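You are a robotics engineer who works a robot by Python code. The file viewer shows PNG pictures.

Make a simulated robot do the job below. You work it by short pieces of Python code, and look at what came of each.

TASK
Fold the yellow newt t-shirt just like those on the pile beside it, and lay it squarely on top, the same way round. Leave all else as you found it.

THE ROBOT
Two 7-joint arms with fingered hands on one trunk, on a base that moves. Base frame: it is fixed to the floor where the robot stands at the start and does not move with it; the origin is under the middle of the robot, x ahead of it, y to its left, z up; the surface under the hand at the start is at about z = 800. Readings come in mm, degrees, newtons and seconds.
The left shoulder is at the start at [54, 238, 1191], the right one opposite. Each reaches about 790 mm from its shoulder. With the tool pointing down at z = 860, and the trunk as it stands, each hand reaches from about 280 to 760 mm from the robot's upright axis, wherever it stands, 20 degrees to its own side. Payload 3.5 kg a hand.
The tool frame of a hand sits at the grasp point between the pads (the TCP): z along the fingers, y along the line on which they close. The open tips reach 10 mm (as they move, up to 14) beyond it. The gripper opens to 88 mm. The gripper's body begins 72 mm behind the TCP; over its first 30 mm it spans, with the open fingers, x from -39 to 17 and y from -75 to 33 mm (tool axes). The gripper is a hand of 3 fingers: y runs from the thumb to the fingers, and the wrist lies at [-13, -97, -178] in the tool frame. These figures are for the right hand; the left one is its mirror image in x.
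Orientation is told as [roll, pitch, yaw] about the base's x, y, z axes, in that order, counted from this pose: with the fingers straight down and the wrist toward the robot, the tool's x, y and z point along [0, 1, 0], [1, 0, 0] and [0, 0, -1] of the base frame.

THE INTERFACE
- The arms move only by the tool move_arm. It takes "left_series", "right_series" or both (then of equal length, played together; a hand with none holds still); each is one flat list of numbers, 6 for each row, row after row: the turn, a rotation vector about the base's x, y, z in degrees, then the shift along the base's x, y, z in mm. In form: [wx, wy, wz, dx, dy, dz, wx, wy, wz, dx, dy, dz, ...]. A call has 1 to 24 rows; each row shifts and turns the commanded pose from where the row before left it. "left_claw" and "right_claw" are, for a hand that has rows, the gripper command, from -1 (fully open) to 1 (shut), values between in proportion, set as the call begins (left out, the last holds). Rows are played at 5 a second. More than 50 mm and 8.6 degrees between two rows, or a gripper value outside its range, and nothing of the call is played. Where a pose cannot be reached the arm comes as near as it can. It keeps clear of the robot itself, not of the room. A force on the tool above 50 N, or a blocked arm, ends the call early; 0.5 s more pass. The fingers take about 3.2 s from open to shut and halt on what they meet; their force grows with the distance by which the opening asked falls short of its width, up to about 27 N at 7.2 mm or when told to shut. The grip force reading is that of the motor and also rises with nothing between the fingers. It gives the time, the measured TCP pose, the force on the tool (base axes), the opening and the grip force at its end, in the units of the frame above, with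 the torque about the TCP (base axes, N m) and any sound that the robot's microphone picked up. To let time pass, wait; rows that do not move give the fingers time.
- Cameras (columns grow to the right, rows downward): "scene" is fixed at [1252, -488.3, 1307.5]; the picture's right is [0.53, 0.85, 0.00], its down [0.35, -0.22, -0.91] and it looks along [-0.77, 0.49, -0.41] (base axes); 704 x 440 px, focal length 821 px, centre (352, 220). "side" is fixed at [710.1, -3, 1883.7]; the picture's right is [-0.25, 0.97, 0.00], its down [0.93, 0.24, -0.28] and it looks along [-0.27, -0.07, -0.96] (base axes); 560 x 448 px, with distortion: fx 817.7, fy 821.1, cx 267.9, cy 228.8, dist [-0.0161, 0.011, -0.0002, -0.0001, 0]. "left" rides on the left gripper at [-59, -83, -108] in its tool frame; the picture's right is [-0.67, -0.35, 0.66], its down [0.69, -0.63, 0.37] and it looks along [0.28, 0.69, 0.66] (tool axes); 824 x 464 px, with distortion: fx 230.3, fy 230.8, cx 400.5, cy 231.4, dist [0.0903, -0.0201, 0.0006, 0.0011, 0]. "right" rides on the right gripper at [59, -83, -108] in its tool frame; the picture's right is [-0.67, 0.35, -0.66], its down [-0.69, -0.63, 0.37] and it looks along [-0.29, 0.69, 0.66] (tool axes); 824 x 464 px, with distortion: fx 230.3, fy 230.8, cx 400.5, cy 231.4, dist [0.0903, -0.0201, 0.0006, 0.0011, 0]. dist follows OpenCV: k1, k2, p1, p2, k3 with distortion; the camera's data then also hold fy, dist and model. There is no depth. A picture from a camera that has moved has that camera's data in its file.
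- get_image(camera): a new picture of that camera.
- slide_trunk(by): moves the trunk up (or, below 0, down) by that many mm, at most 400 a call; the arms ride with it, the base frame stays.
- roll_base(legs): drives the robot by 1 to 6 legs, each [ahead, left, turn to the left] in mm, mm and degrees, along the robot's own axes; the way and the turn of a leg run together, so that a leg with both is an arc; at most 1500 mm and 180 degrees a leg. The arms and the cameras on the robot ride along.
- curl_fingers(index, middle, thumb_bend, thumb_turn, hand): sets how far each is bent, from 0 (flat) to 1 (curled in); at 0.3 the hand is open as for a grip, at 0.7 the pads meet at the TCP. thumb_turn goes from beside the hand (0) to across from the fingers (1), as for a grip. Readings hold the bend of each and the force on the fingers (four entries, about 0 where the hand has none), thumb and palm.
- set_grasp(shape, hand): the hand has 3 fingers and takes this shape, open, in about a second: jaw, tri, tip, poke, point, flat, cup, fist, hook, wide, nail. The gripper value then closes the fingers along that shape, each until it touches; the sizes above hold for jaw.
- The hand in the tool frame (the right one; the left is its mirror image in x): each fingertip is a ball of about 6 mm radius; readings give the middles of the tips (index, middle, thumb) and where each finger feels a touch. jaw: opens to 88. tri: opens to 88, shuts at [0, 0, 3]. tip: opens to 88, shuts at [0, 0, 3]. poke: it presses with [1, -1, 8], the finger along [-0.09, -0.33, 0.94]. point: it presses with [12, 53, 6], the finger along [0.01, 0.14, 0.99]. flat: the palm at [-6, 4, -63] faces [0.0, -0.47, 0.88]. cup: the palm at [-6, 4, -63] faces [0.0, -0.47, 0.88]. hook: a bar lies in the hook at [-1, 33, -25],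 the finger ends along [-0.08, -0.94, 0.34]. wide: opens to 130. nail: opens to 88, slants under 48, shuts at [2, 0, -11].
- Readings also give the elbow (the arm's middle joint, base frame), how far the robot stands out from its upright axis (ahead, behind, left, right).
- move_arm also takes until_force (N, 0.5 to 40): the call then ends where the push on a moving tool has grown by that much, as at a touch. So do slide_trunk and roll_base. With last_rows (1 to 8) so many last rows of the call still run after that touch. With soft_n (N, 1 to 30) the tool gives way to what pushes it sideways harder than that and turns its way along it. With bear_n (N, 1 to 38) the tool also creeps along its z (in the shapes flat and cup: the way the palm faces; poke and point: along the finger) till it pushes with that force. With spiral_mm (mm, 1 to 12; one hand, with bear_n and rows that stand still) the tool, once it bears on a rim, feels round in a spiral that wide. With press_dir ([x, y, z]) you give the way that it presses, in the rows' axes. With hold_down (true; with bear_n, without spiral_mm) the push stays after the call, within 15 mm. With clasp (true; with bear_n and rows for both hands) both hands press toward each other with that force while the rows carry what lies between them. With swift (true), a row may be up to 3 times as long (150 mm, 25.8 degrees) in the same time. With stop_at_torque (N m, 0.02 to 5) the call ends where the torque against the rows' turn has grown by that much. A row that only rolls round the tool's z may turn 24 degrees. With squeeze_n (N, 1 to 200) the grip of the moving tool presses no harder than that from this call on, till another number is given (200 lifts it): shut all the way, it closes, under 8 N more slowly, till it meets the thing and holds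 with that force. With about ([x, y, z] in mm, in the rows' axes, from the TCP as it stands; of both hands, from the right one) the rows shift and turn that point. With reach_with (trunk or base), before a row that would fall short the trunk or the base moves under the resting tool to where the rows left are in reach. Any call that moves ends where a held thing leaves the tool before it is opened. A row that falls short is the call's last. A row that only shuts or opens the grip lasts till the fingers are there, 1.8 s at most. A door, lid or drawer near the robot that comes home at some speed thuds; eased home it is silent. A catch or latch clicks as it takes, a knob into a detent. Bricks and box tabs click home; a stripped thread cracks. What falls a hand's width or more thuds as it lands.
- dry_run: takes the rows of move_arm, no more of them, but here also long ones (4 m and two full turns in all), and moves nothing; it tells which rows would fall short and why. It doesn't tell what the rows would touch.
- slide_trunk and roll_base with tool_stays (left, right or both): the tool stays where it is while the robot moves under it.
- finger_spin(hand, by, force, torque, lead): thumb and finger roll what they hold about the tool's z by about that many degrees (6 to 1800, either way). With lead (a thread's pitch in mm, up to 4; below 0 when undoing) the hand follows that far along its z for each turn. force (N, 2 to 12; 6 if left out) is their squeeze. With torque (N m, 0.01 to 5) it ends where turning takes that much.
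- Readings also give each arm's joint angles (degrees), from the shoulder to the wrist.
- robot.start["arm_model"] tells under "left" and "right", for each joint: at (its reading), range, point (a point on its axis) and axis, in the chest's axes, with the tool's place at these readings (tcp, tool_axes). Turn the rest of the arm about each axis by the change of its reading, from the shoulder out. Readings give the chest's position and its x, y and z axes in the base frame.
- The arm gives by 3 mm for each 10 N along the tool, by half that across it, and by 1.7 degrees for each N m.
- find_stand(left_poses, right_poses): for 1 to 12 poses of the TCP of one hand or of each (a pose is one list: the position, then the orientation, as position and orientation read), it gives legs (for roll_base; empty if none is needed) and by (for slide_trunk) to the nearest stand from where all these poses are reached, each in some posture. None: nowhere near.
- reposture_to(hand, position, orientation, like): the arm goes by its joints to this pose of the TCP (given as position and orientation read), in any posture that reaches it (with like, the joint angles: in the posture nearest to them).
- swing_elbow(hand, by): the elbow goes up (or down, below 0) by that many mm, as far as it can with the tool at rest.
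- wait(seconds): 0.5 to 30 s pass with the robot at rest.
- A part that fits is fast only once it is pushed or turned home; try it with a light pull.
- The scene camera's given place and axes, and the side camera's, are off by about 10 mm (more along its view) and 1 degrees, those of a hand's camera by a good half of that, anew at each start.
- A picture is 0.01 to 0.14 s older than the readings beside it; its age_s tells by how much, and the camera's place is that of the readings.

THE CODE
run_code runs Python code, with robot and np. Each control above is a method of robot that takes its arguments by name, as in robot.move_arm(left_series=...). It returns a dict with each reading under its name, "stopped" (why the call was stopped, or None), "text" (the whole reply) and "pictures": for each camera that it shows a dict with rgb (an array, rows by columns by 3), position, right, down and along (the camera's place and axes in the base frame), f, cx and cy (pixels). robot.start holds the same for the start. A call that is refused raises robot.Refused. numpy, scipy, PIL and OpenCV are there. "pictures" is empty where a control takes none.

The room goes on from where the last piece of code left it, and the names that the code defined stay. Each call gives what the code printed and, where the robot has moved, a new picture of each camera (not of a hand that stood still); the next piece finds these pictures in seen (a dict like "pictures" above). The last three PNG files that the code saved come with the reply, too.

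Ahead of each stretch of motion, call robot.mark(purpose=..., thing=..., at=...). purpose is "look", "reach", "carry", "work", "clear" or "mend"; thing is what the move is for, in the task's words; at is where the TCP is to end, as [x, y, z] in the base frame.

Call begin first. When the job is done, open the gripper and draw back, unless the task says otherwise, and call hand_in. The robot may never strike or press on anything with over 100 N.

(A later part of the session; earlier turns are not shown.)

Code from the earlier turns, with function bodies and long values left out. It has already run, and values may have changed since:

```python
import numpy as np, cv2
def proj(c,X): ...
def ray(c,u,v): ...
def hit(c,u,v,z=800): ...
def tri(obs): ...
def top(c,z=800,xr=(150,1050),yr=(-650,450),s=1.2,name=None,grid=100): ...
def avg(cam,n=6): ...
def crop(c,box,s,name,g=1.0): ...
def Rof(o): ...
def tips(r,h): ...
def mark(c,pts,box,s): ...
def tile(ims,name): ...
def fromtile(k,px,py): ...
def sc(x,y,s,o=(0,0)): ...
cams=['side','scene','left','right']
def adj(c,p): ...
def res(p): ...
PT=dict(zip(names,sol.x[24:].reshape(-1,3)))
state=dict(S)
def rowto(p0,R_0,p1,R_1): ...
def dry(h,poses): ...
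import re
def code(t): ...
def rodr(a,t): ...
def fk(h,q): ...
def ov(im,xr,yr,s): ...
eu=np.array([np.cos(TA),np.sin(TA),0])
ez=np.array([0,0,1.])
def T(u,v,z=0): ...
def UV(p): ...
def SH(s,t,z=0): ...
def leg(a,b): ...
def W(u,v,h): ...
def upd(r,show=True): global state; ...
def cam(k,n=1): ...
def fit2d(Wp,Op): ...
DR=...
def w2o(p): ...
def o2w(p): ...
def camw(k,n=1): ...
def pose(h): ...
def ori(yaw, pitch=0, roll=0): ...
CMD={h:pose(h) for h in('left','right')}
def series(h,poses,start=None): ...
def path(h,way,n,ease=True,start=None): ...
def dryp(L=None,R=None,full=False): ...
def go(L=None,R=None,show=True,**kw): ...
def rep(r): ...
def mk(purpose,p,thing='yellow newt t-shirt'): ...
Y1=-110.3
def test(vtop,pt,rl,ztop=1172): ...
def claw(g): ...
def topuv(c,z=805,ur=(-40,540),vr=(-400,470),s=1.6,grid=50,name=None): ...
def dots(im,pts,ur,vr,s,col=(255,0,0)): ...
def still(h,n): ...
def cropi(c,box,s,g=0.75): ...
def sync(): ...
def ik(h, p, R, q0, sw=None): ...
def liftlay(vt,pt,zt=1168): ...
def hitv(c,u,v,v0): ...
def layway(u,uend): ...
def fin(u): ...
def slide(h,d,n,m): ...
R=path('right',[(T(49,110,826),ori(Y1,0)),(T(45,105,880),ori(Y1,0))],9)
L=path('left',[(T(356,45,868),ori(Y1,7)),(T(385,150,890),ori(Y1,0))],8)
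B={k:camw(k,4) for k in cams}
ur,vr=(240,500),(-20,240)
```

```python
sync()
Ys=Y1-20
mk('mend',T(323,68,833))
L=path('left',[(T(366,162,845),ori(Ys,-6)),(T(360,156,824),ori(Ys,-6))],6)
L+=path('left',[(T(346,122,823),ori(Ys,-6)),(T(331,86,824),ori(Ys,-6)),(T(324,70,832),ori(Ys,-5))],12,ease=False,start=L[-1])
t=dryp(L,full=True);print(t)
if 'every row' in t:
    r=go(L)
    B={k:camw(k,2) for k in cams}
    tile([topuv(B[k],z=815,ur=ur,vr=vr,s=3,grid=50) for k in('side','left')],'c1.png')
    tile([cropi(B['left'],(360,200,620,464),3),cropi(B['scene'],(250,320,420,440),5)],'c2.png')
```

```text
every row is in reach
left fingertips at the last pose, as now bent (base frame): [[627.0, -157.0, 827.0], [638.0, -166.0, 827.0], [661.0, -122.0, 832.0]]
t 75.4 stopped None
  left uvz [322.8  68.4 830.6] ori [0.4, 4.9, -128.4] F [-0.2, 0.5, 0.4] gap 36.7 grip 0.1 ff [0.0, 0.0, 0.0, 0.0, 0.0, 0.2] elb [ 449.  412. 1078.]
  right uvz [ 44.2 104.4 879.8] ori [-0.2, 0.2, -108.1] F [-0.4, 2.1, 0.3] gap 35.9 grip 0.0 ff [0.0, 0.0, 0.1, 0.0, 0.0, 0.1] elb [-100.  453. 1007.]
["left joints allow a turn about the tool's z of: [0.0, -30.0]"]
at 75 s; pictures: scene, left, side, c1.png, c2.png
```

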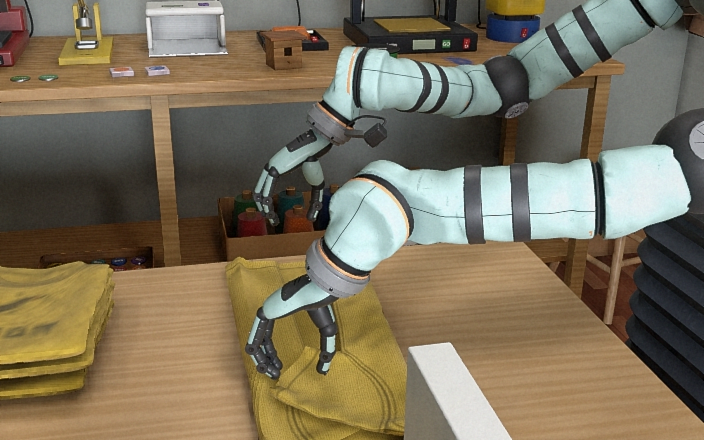

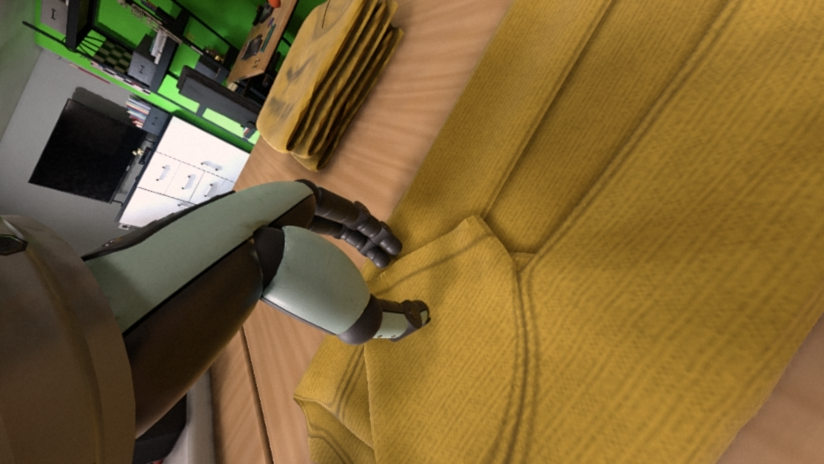

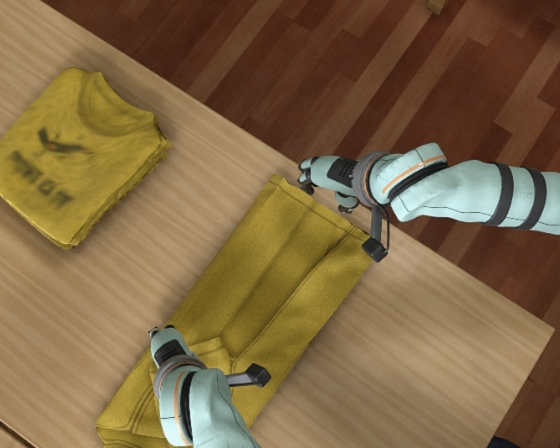

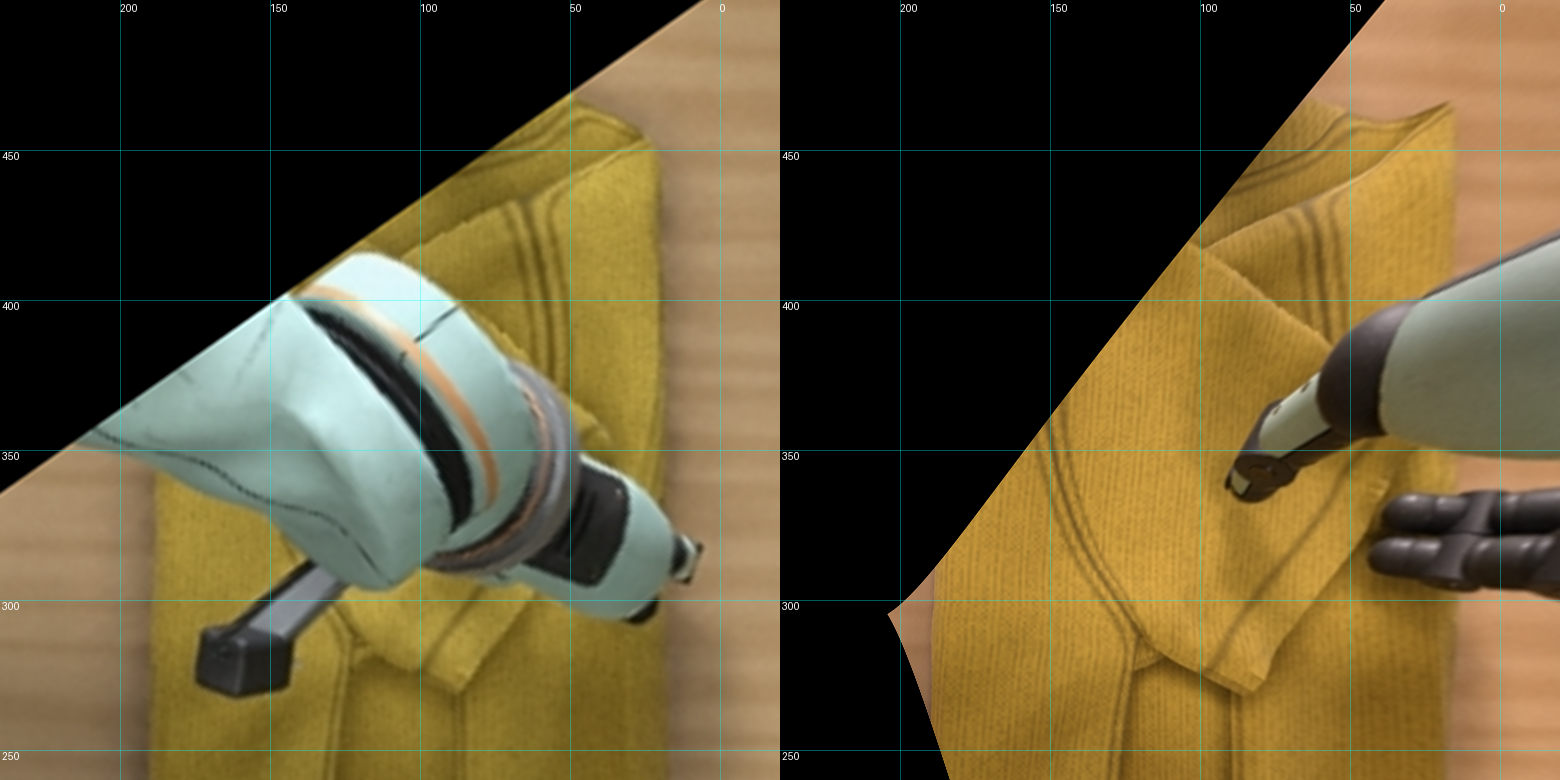

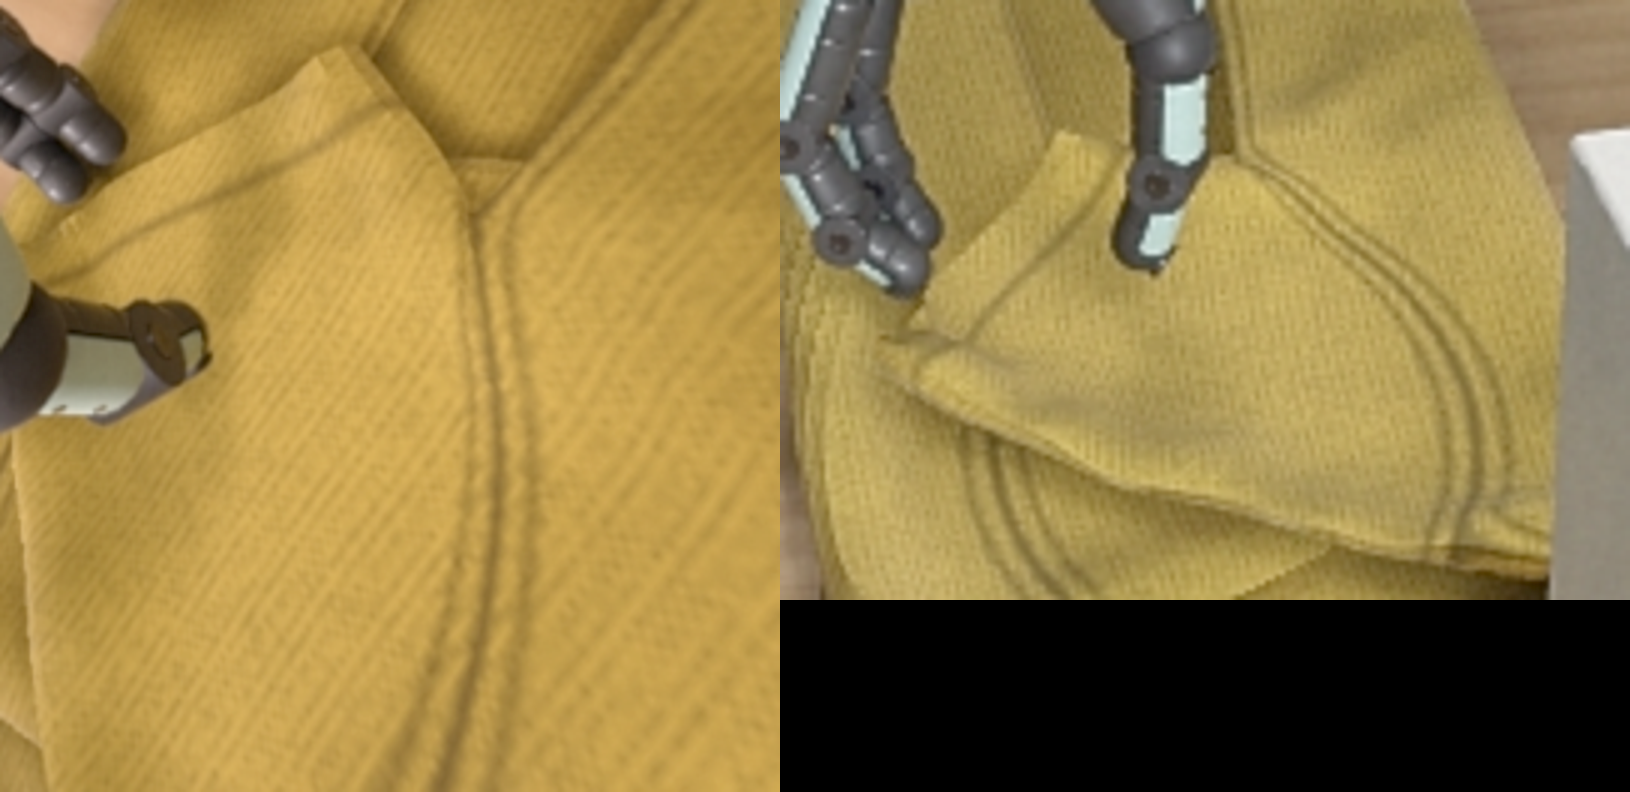

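```python
def RB(a,l,z):
    b=state['robot x, y, heading'];h=np.radians(b[2]);return o2w(np.array([b[0]+a*np.cos(h)-l*np.sin(h),b[1]+a*np.sin(h)+l*np.cos(h),z]))
def HD(): return state['robot x, y, heading'][2]-np.degrees(np.arctan2(DR[1,0],DR[0,0]))
sync()
def sim(a0,yi,pe):
    out=[]
    for h,sg in(('left',1),('right',-1)):
        w=[(RB(390,sg*105,905),ori(HD()-sg*yi)),(RB(a0+60,sg*72,812),ori(HD()-sg*yi))]
        for u,z,pt in[(90,860,0),(150,925,0),(210,975,0),(250,990,0),(300,965,pe*.2),(350,915,pe*.5),(400,860,pe*.8),(432,828,pe)]:
            w.append((RB(a0+u,sg*72,z),ori(HD()-sg*yi,pt)))
        out.append(w)
    return re.sub(r'; (another|with reach|no clear|the last).*','',dryp(*out)).replace('\n',' | ')
for a0,yi,pe in[(235,0,0),(235,0,8),(250,0,10),(260,0,12),(250,15,10),(280,0,20)]:print(a0,yi,pe,sim(a0,yi,pe))
```

```text
235 0 0 every row is in reach
235 0 8 every row is in reach
250 0 10 every row is in reach
260 0 12 every row is in reach
250 15 10 every row is in reach
280 0 20 every row is in reach
at 75 s; pictures: scene, side
```

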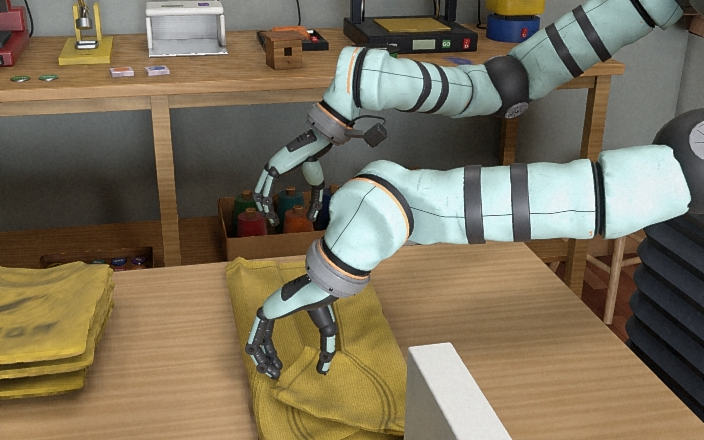

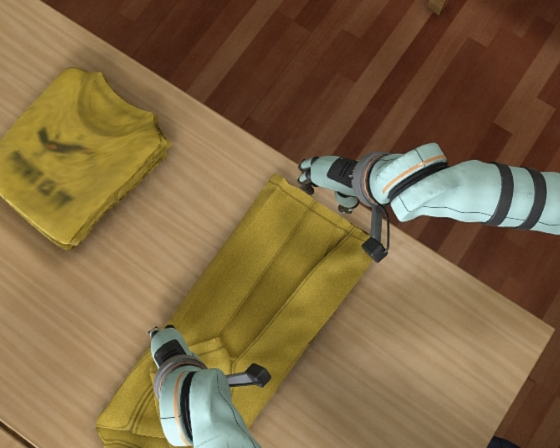

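```python
YI=14
hL,hR=RB(385,100,905),RB(385,-100,905)
mk('clear',hL)
L=path('left',[(T(330,85,875),ori(Ys,-3)),(hL,ori(HD()-YI))],11)
R=path('right',[(hR,ori(HD()+YI))],11)
t=dryp(L,R);print(t)
r=go(L,R,left_claw=claw(40),right_claw=claw(40))
print(r['stands out'])
def Wo(u,v,h):
    p=w2o(T(u,v));return [p[0],p[1],h-20.3+np.degrees(np.arctan2(DR[1,0],DR[0,0]))]
wp=[state['robot x, y, heading'],Wo(50,765,-90),Wo(-320,400,0),Wo(-285,105,0)]
legs=[leg(wp[i],wp[i+1]) for i in range(3)];print(legs)
mk('reach',T(60,105,905))
r=upd(robot.roll_base(legs=legs))
```

```text
every row is in reach
t 78.1 stopped None
  left uvz [363.9 359.1 906.4] ori [-0.2, -0.1, -119.4] F [0.4, -1.0, 0.4] gap 40.2 grip 0.1 ff [0.0, 0.1, 0.0, 0.0, 0.0, 0.0] elb [610. 579. 940.]
  right uvz [164.3 347.6 905.2] ori [0.3, 0.0, -91.6] F [-0.2, 2.8, 0.9] gap 39.4 grip 0.1 ff [0.0, 0.0, 0.0, 0.0, 0.0, 0.0] elb [-97. 545. 935.]
["left joints allow a turn about the tool's z of: [310.0, -50.0]", "right joints allow a turn about the tool's z of: [50.0, -310.0]"]
[440.0, 250.0, 430.0, 420.0]
[[-33.215388208522725, -191.74046866529102, -3.0211539479485765], [-3.926990816987359, -577.2676500971246, 90.0], [34.99999999999997, -295.0, 0.0]]
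t 85.2 stopped None base [46.5, 74.6, -19.8]
left [440.2, 39.8, 906.1] [-0.3, -0.1, -34.1] [-0.8, 0.3, -0.7] 40.2 0.0 [0.0, 0.0, 0.0, 0.0, 0.1, 0.0] [333.0, 349.0, 940.0]
right [373.0, -148.8, 906.4] [0.2, 0.0, -6.3] [-2.9, 0.0, -1.5] 39.4 0.1 [0.0, 0.0, 0.0, 0.0, 0.1, 0.0] [89.0, -315.0, 935.0]
at 85 s; pictures: scene, right, left, side
```

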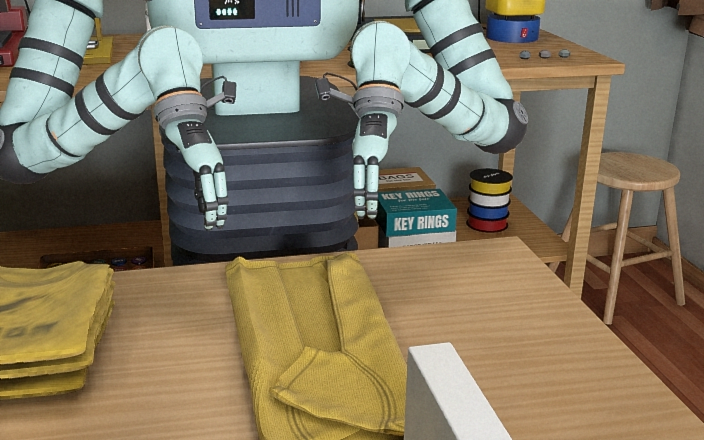

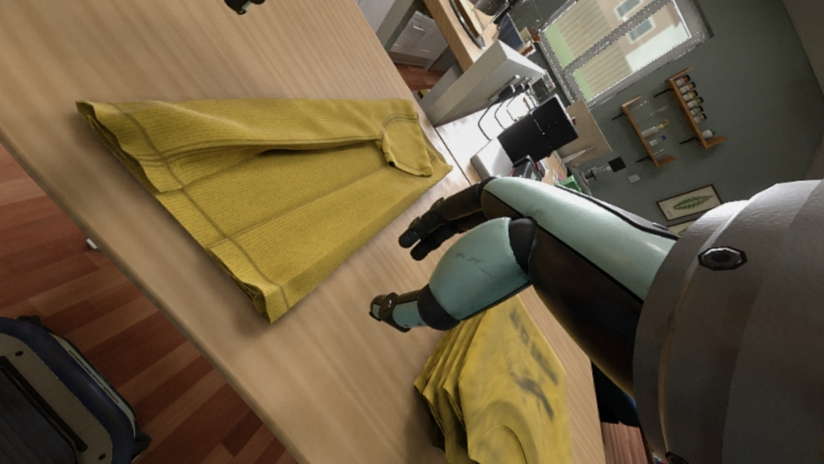

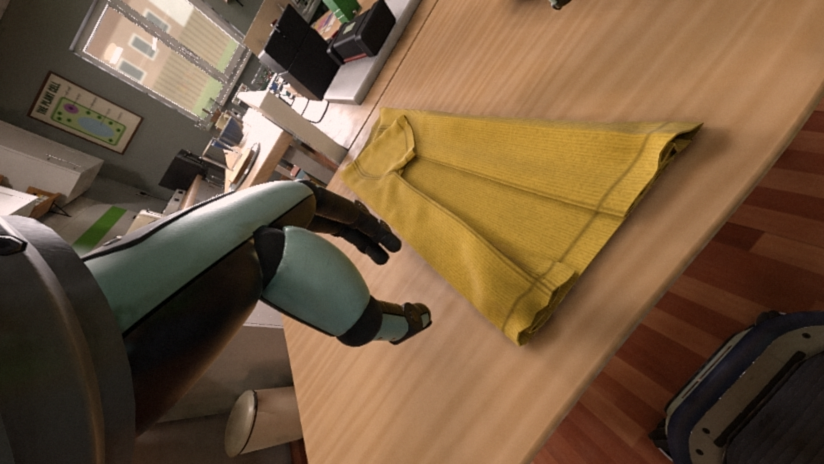

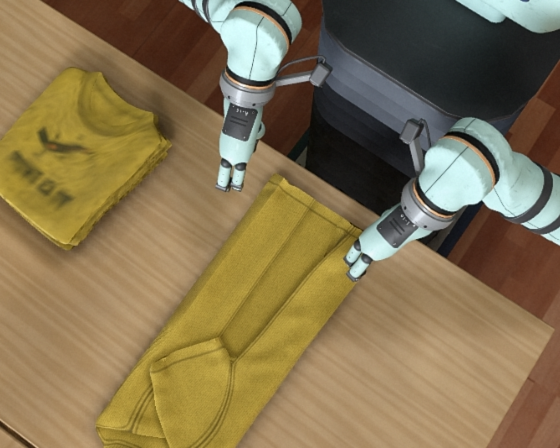

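```python
DR,Dt=np.eye(3),np.zeros(3)
B={k:camw(k,3) for k in cams}
tl,tr=tips(state,'left'),tips(state,'right')
tile([mark(B['scene'],tr,(185,175,255,240),8),mark(B['scene'],tl,(335,170,405,235),8)],'c1.png')
tile([mark(B['side'],tr,(200,150,260,210),8),mark(B['side'],tl,(325,235,385,295),8)],'c2.png')
ur,vr=(-20,520),(-30,240)
tile([topuv(B[k],z=806,ur=ur,vr=vr,s=2,grid=50) for k in('side','left','right')],'c3.png')
```

```text
at 85 s; pictures: c1.png, c2.png, c3.png
```

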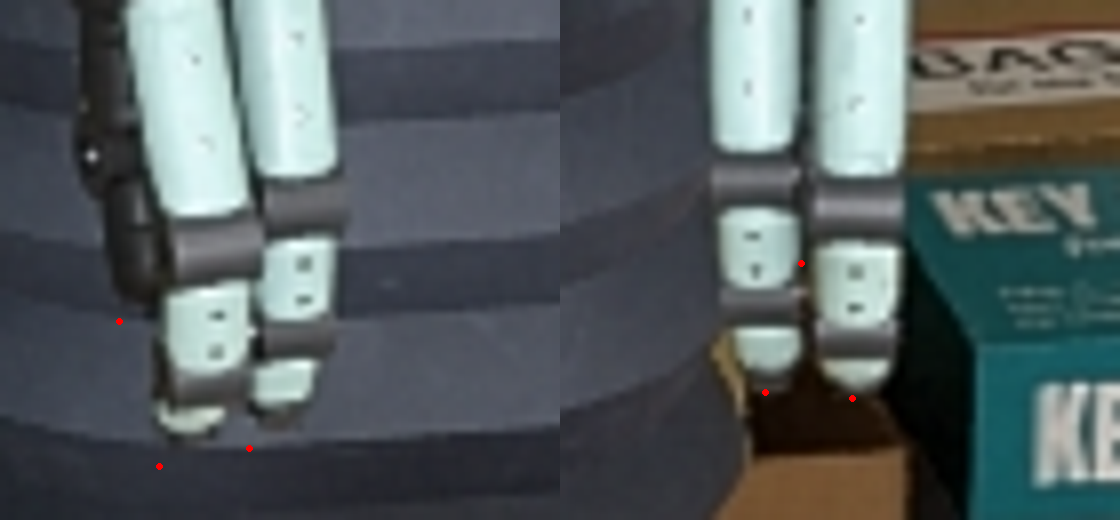

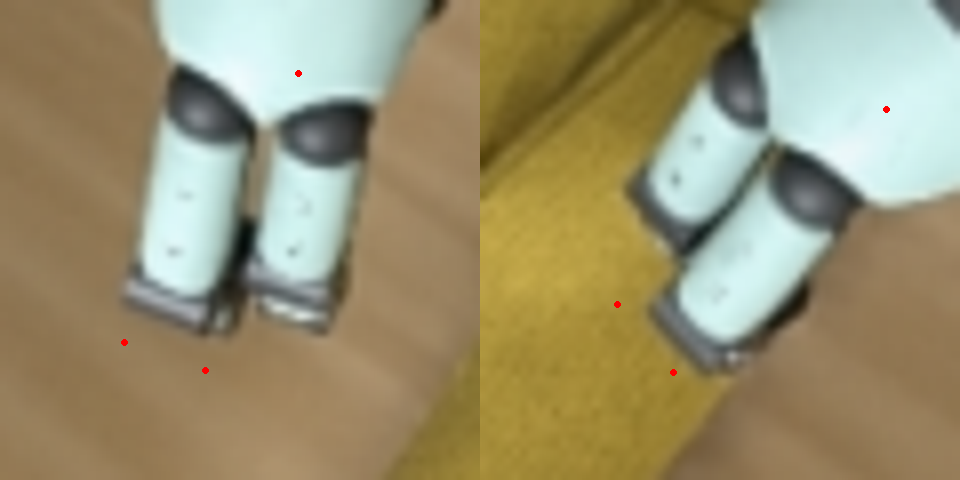

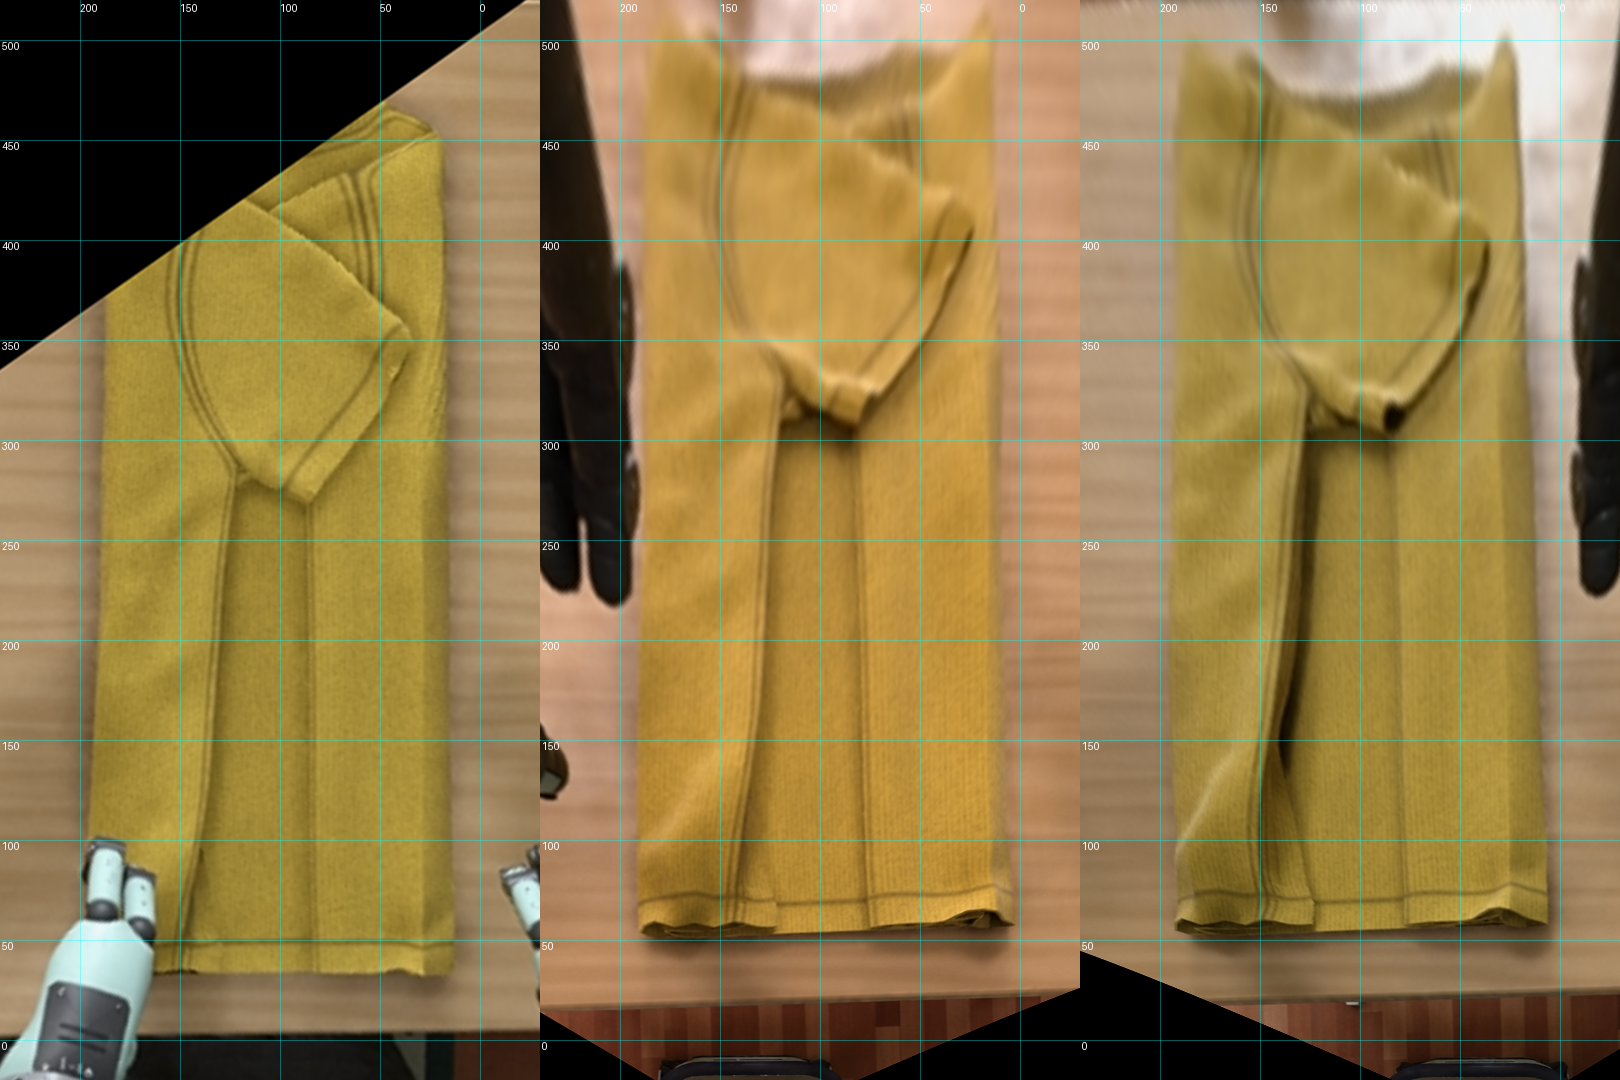

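```python
DR=rodr([0,0,1],np.radians(1.3));Dt=T(54.5,77)-DR@T(33.5,84)
print('wall check',UV(tri([(camw('left'),346,151),(camw('right'),436,127)])[0]).round(1),UV(PT['wall']).round(1))
bx=state['robot x, y, heading'];print('robot uv',UV(o2w([bx[0],bx[1],0])).round(1),HD())
sync()
Y2=-20.3
def half(a_shift=0):
    out=[]
    for h,sg,v0,v1 in(('left',1,178,175),('right',-1,33,36)):
        w=[(T(66+a_shift,v0,812),ori(Y2-sg*YI))]
        for u,z,pt in[(100,860,0),(150,915,0),(210,965,0),(250,975,0),(300,945,3),(350,895,7),(400,845,12),(420,828,15)]:
            w.append((T(u+a_shift,v0+(v1-v0)*u/420,z),ori(Y2-sg*YI,pt)))
        out.append(w)
    return out
for sh in(0,-20,-40):print(sh,re.sub(r'; (another|with reach|no clear|the last).*','',dryp(*half(sh))))
```

```text
wall check [569.6 122.8 787.5] [524.6 121.9 800.6]
robot uv [-302.   100.7    0. ] -21.1
0 every row is in reach
-20 every row is in reach
-40 every row is in reach
at 85 s; pictures: scene, side
```

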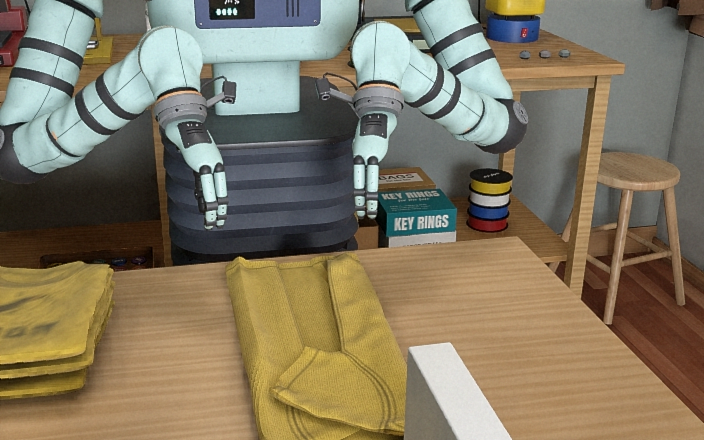

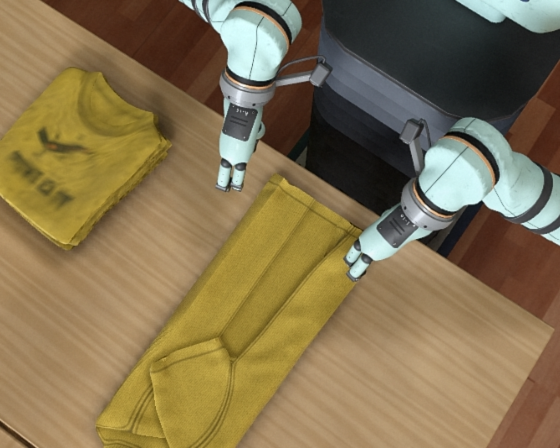

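```python
pL,pR=T(67,176),T(67,35)
oL,oR=ori(Y2-YI,1.5),ori(Y2+YI,1.5)
mk('reach',pR+813*ez)
go(path('left',[(pL+T(0,6)-T(0,0)+845*ez,oL),(pL+816*ez,oL)],8),path('right',[(pR+T(0,-6)-T(0,0)+845*ez,oR),(pR+816*ez,oR)],8),show=False)
r=go(still('left',7),still('right',7),bear_n=9)
print(r['left_fingertips'],r['right_fingertips'])
B={k:camw(k,2) for k in cams}
u1,v1=(10,130),(120,230);u2,v2=(10,130),(-20,90)
tile([dots(topuv(B['left'],z=806,ur=u1,vr=v1,s=6),[UV(o2w(p)) for p in tips(state,'left')],u1,v1,6),dots(topuv(B['right'],z=806,ur=u2,vr=v2,s=6),[UV(o2w(p)) for p in tips(state,'right')],u2,v2,6)],'c1.png')
```

```text
t 89.3 stopped None
  left uvz [ 67.6 173.4 813.7] ori [0.0, -1.5, -33.0] F [-0.8, -0.1, 11.3] gap 40.2 grip 0.0 ff [0.1, 0.0, 0.0, 0.0, 0.0, 0.0] elb [-154.  461.  928.]
  right uvz [ 67.4  33.5 813.3] ori [0.2, -1.5, -4.9] F [-2.1, -0.7, 8.3] gap 39.8 grip 0.1 ff [0.1, 0.0, 0.0, 0.0, 0.0, 0.0] elb [-159. -252.  923.]
["left joints allow a turn about the tool's z of: [310.0, -60.0]", "right joints allow a turn about the tool's z of: [50.0, -310.0]"]
[[-4.8, 26.2, 2.7], [8.8, 26.9, 3.0], [-0.1, -27.1, 3.0]] [[5.2, 25.7, 3.5], [-10.2, 26.1, 2.5], [0.1, -26.6, 2.1]]
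at 89 s; pictures: scene, right, left, side, c1.png
```

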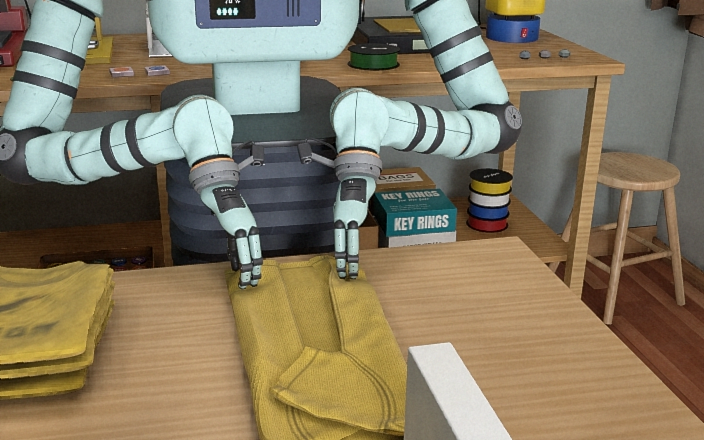

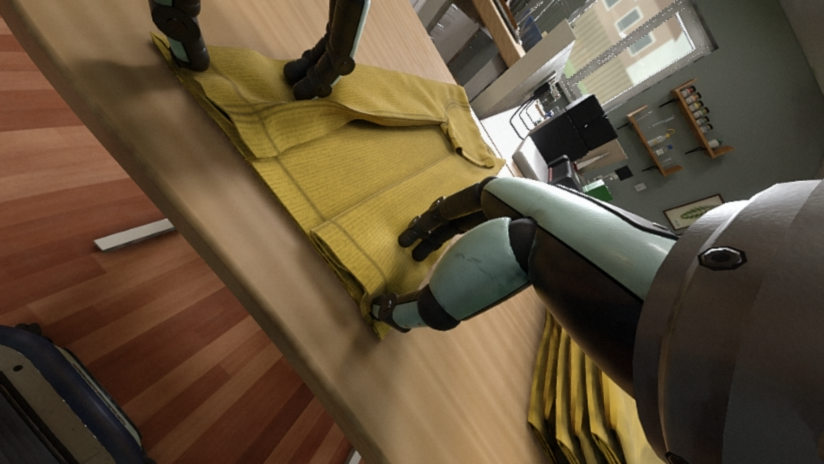

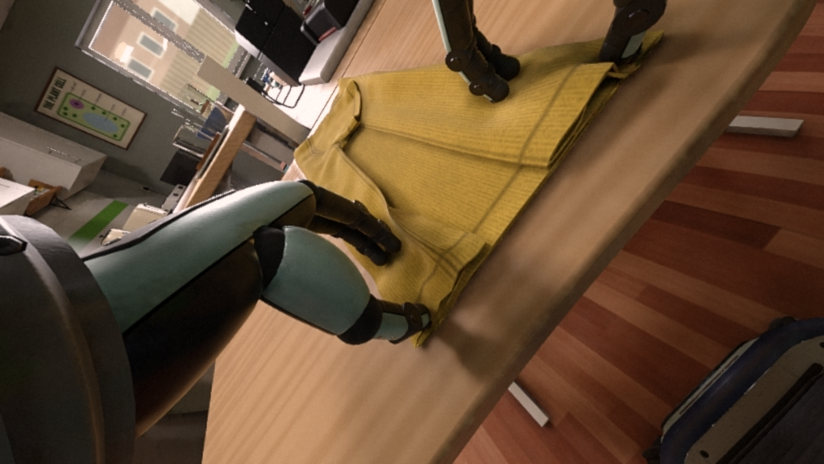

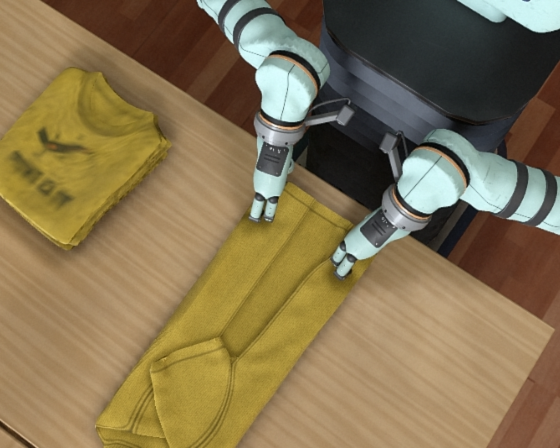

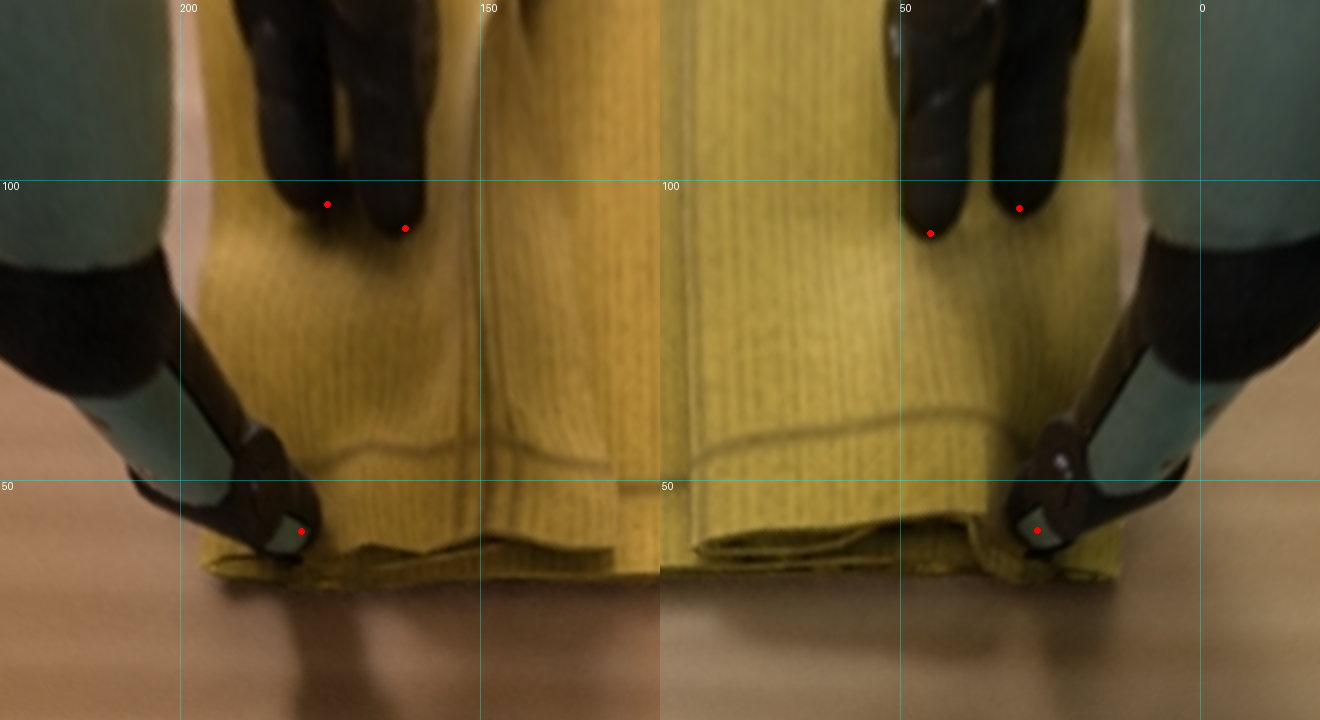

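```python
mk('work',T(100,38,860))
r=go(slide('left',10*eu,7,10),slide('right',10*eu,7,10),bear_n=9,left_claw=1,right_claw=1)
print(r['left_fingertips'],r['right_fingertips'])
vL,vR=UV(CMD['left'][0])[1],UV(CMD['right'][0])[1]
r=go(path('left',[(T(95,vL,858),ori(Y2-YI))],5),path('right',[(T(95,vR,858),ori(Y2+YI))],5))
print(r['left_fingertips'],r['right_fingertips'])
for k,p in(('right',(97,245)),('right',(170,226)),('left',(545,422)),('left',(800,128))):print(k,UV(hit(B[k],*p,20)).round())
```

```text
t 91.8 stopped None
  left uvz [ 77.3 172.5 814.1] ori [0.0, -1.5, -33.0] F [-1.3, 0.6, 8.8] gap 0.0 grip 27.1 ff [0.0, 0.0, 0.0, 0.0, 0.1, 0.0] elb [-148.  459.  930.]
  right uvz [ 77.6  33.8 813.2] ori [0.3, -1.5, -5.0] F [-3.7, 0.6, 6.6] gap 0.4 grip 26.9 ff [0.1, 0.1, 0.0, 0.0, 0.1, 0.0] elb [-152. -249.  925.]
["left joints allow a turn about the tool's z of: [310.0, -60.0]", "right joints allow a turn about the tool's z of: [50.0, -300.0]"]
[[-4.8, 1.7, 3.3], [9.5, 0.7, 3.2], [1.5, -11.6, 2.9]] [[5.2, 1.1, 2.6], [-8.9, 2.0, 3.1], [0.3, -14.4, 3.1]]
t 94.2 stopped None
  left uvz [ 96.  173.3 855.2] ori [-0.1, -0.3, -33.0] F [-1.5, 0.0, 0.2] gap 0.0 grip 27.7 ff [0.1, 0.0, 0.0, 0.0, 0.0, 0.0] elb [-126.  446.  933.]
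  right uvz [ 95.2  32.3 855. ] ori [-0.1, -0.1, -4.9] F [-2.1, 0.0, 1.9] gap 0.0 grip 26.9 ff [0.0, 0.0, 0.0, 0.1, 0.0, 0.0] elb [-132. -235.  928.]
["left joints allow a turn about the tool's z of: [310.0, -50.0]", "right joints allow a turn about the tool's z of: [50.0, -310.0]"]
[[-6.0, 1.8, 2.7], [9.9, 1.1, 2.7], [-0.6, -10.6, 3.4]] [[5.2, 1.1, 2.6], [-8.9, 2.0, 3.1], [0.5, -13.2, 3.4]]
right [ 57. 410.  20.]
right [190. 400.  20.]
left [ 60. 409.  20.]
left [  65. -519.   20.]
at 94 s; pictures: scene, right, left, side
```

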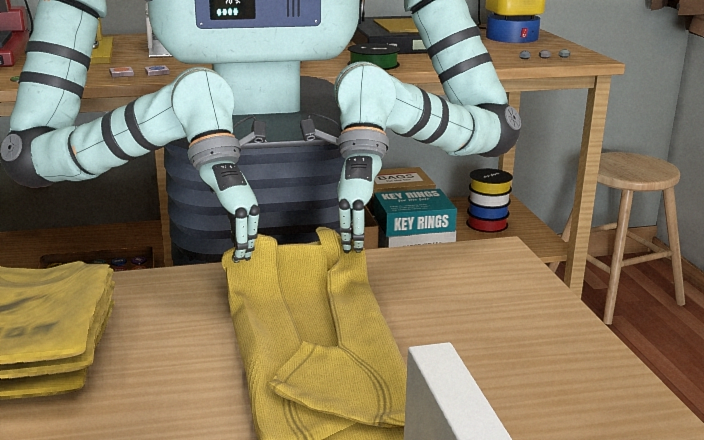

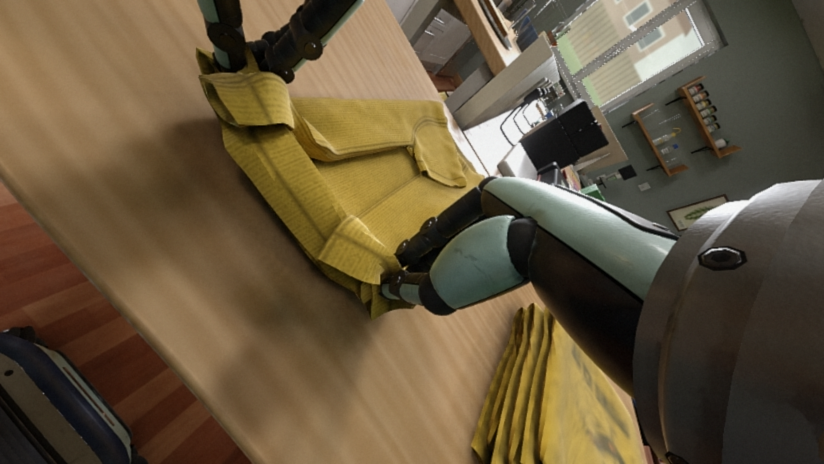

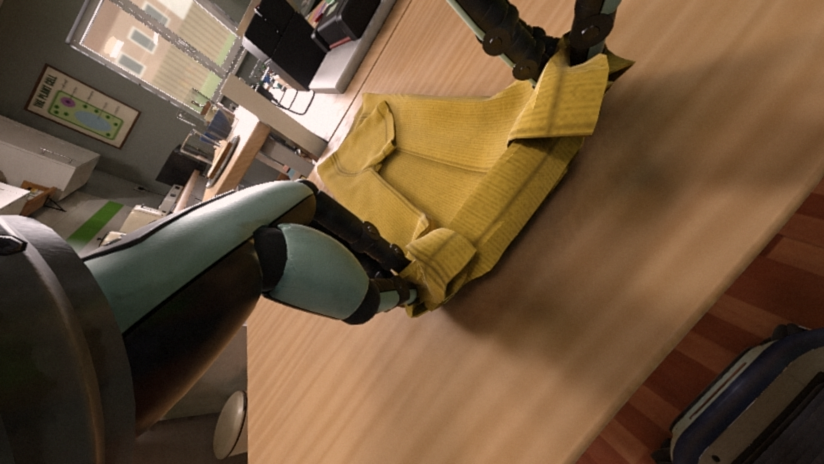

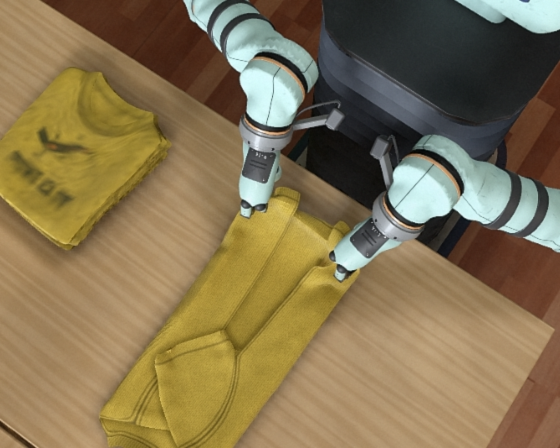

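```python
B={k:camw(k,3) for k in cams}
tile([cropi(B['left'],(380,20,660,330),3),cropi(B['right'],(180,20,440,330),3)],'c1.png')
ur,vr=(-20,520),(-30,240)
tile([topuv(B['side'],z=806,ur=ur,vr=vr,s=2,grid=50),cropi(B['scene'],(210,200,420,440),4.5)],'c2.png')
```

```text
at 94 s; pictures: c1.png, c2.png
```

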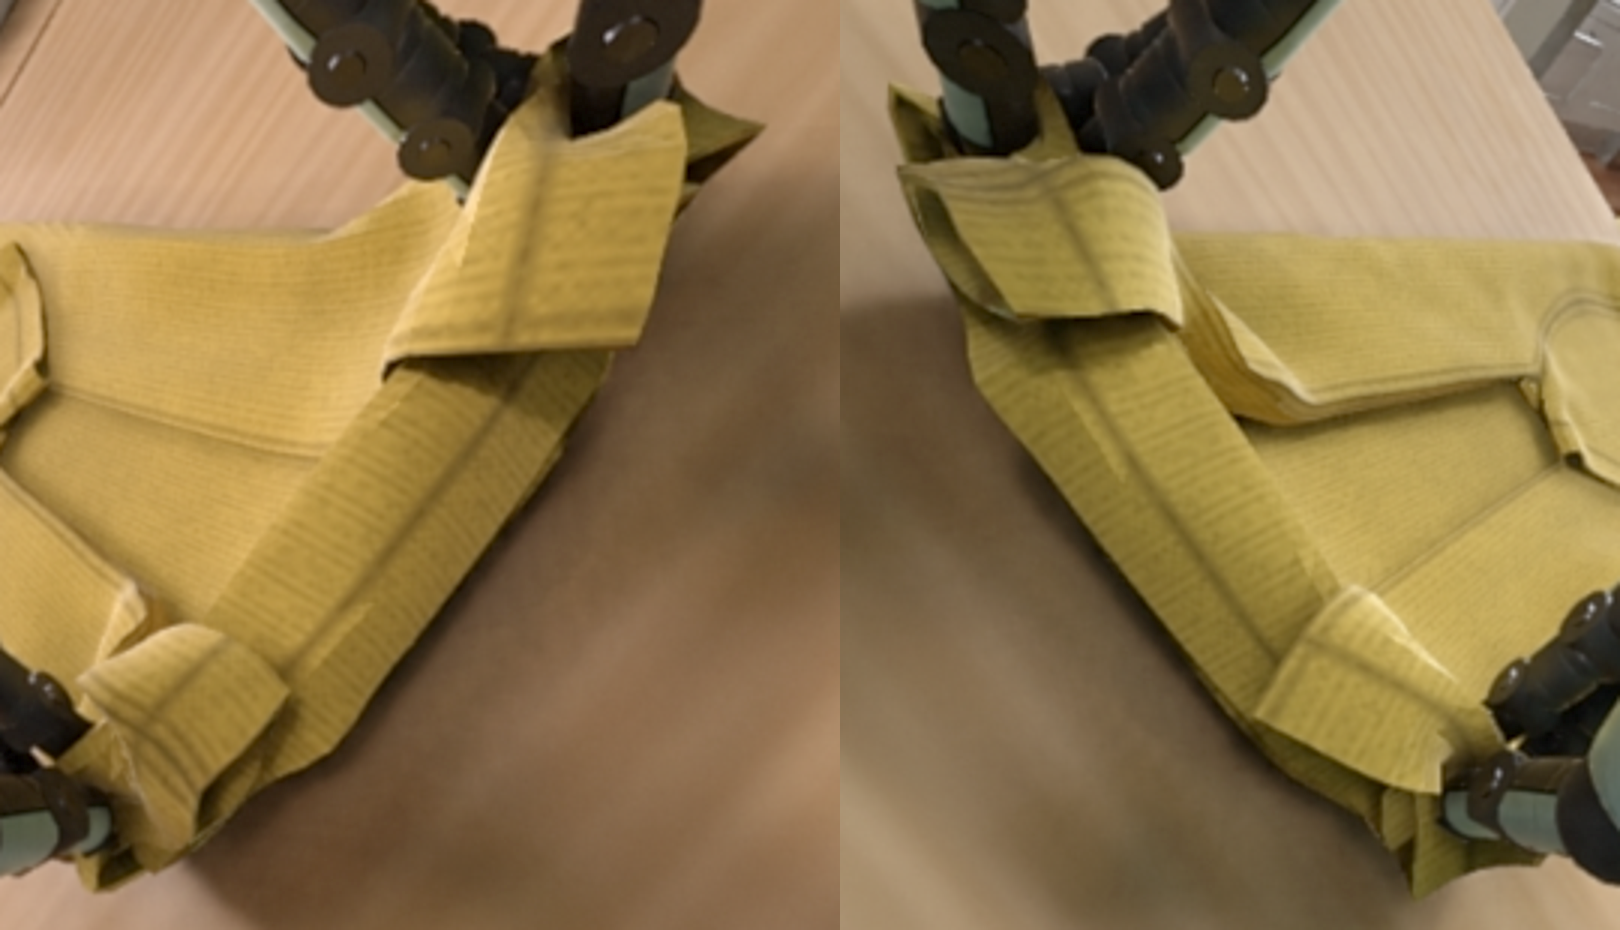

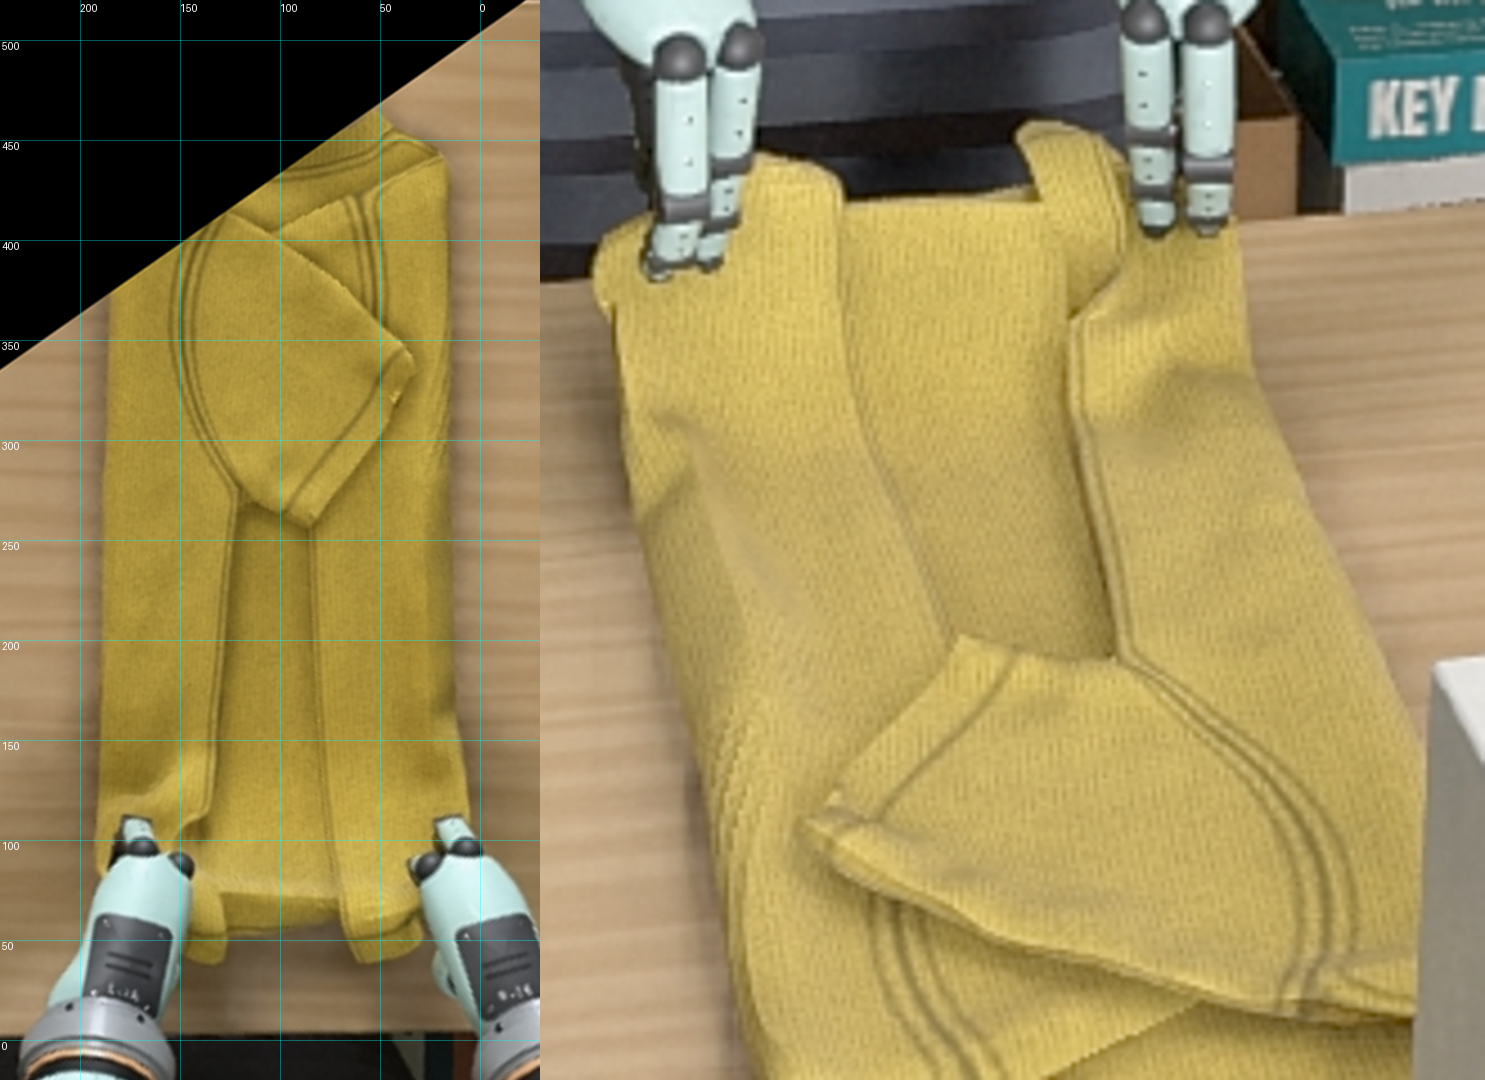

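```python
sync()
def way(v0,v1,sg):
    return [(T(u,v0+(v1-v0)*(u-95)/285,z),ori(Y2-sg*YI,pt)) for u,z,pt in[(150,897,0),(200,942,0),(242,960,0),(292,928,2),(340,884,5),(380,845,8)]]
L=path('left',way(173.3,170,1),24);R=path('right',way(32.3,29,-1),24)
t=dryp(L,R);print(t)
mk('work',R[-1][0])
r=go(L,R)
B={k:camw(k,3) for k in cams}
ur,vr=(180,520),(-30,240)
tile([topuv(B['side'],z=812,ur=ur,vr=vr,s=3,grid=50),cropi(B['scene'],(210,230,440,440),4.5)],'c2.png')
```

```text
every row is in reach
t 99.7 stopped None
  left uvz [380.8 169.6 844.8] ori [0.1, -7.8, -32.9] F [-0.8, 0.4, 0.6] gap 0.0 grip 27.1 ff [0.0, 0.0, 0.1, 0.1, 0.1, 0.0] elb [  13.  350. 1029.]
  right uvz [379.9  28.8 844.7] ori [-0.3, -8.0, -5.0] F [-3.7, -0.5, 1.9] gap 0.0 grip 26.6 ff [0.0, 0.0, 0.1, 0.0, 0.0, 0.0] elb [   9. -145. 1036.]
["left joints allow a turn about the tool's z of: [40.0, -50.0]", "right joints allow a turn about the tool's z of: [50.0, -30.0]"]
at 100 s; pictures: scene, right, left, side, c2.png
```

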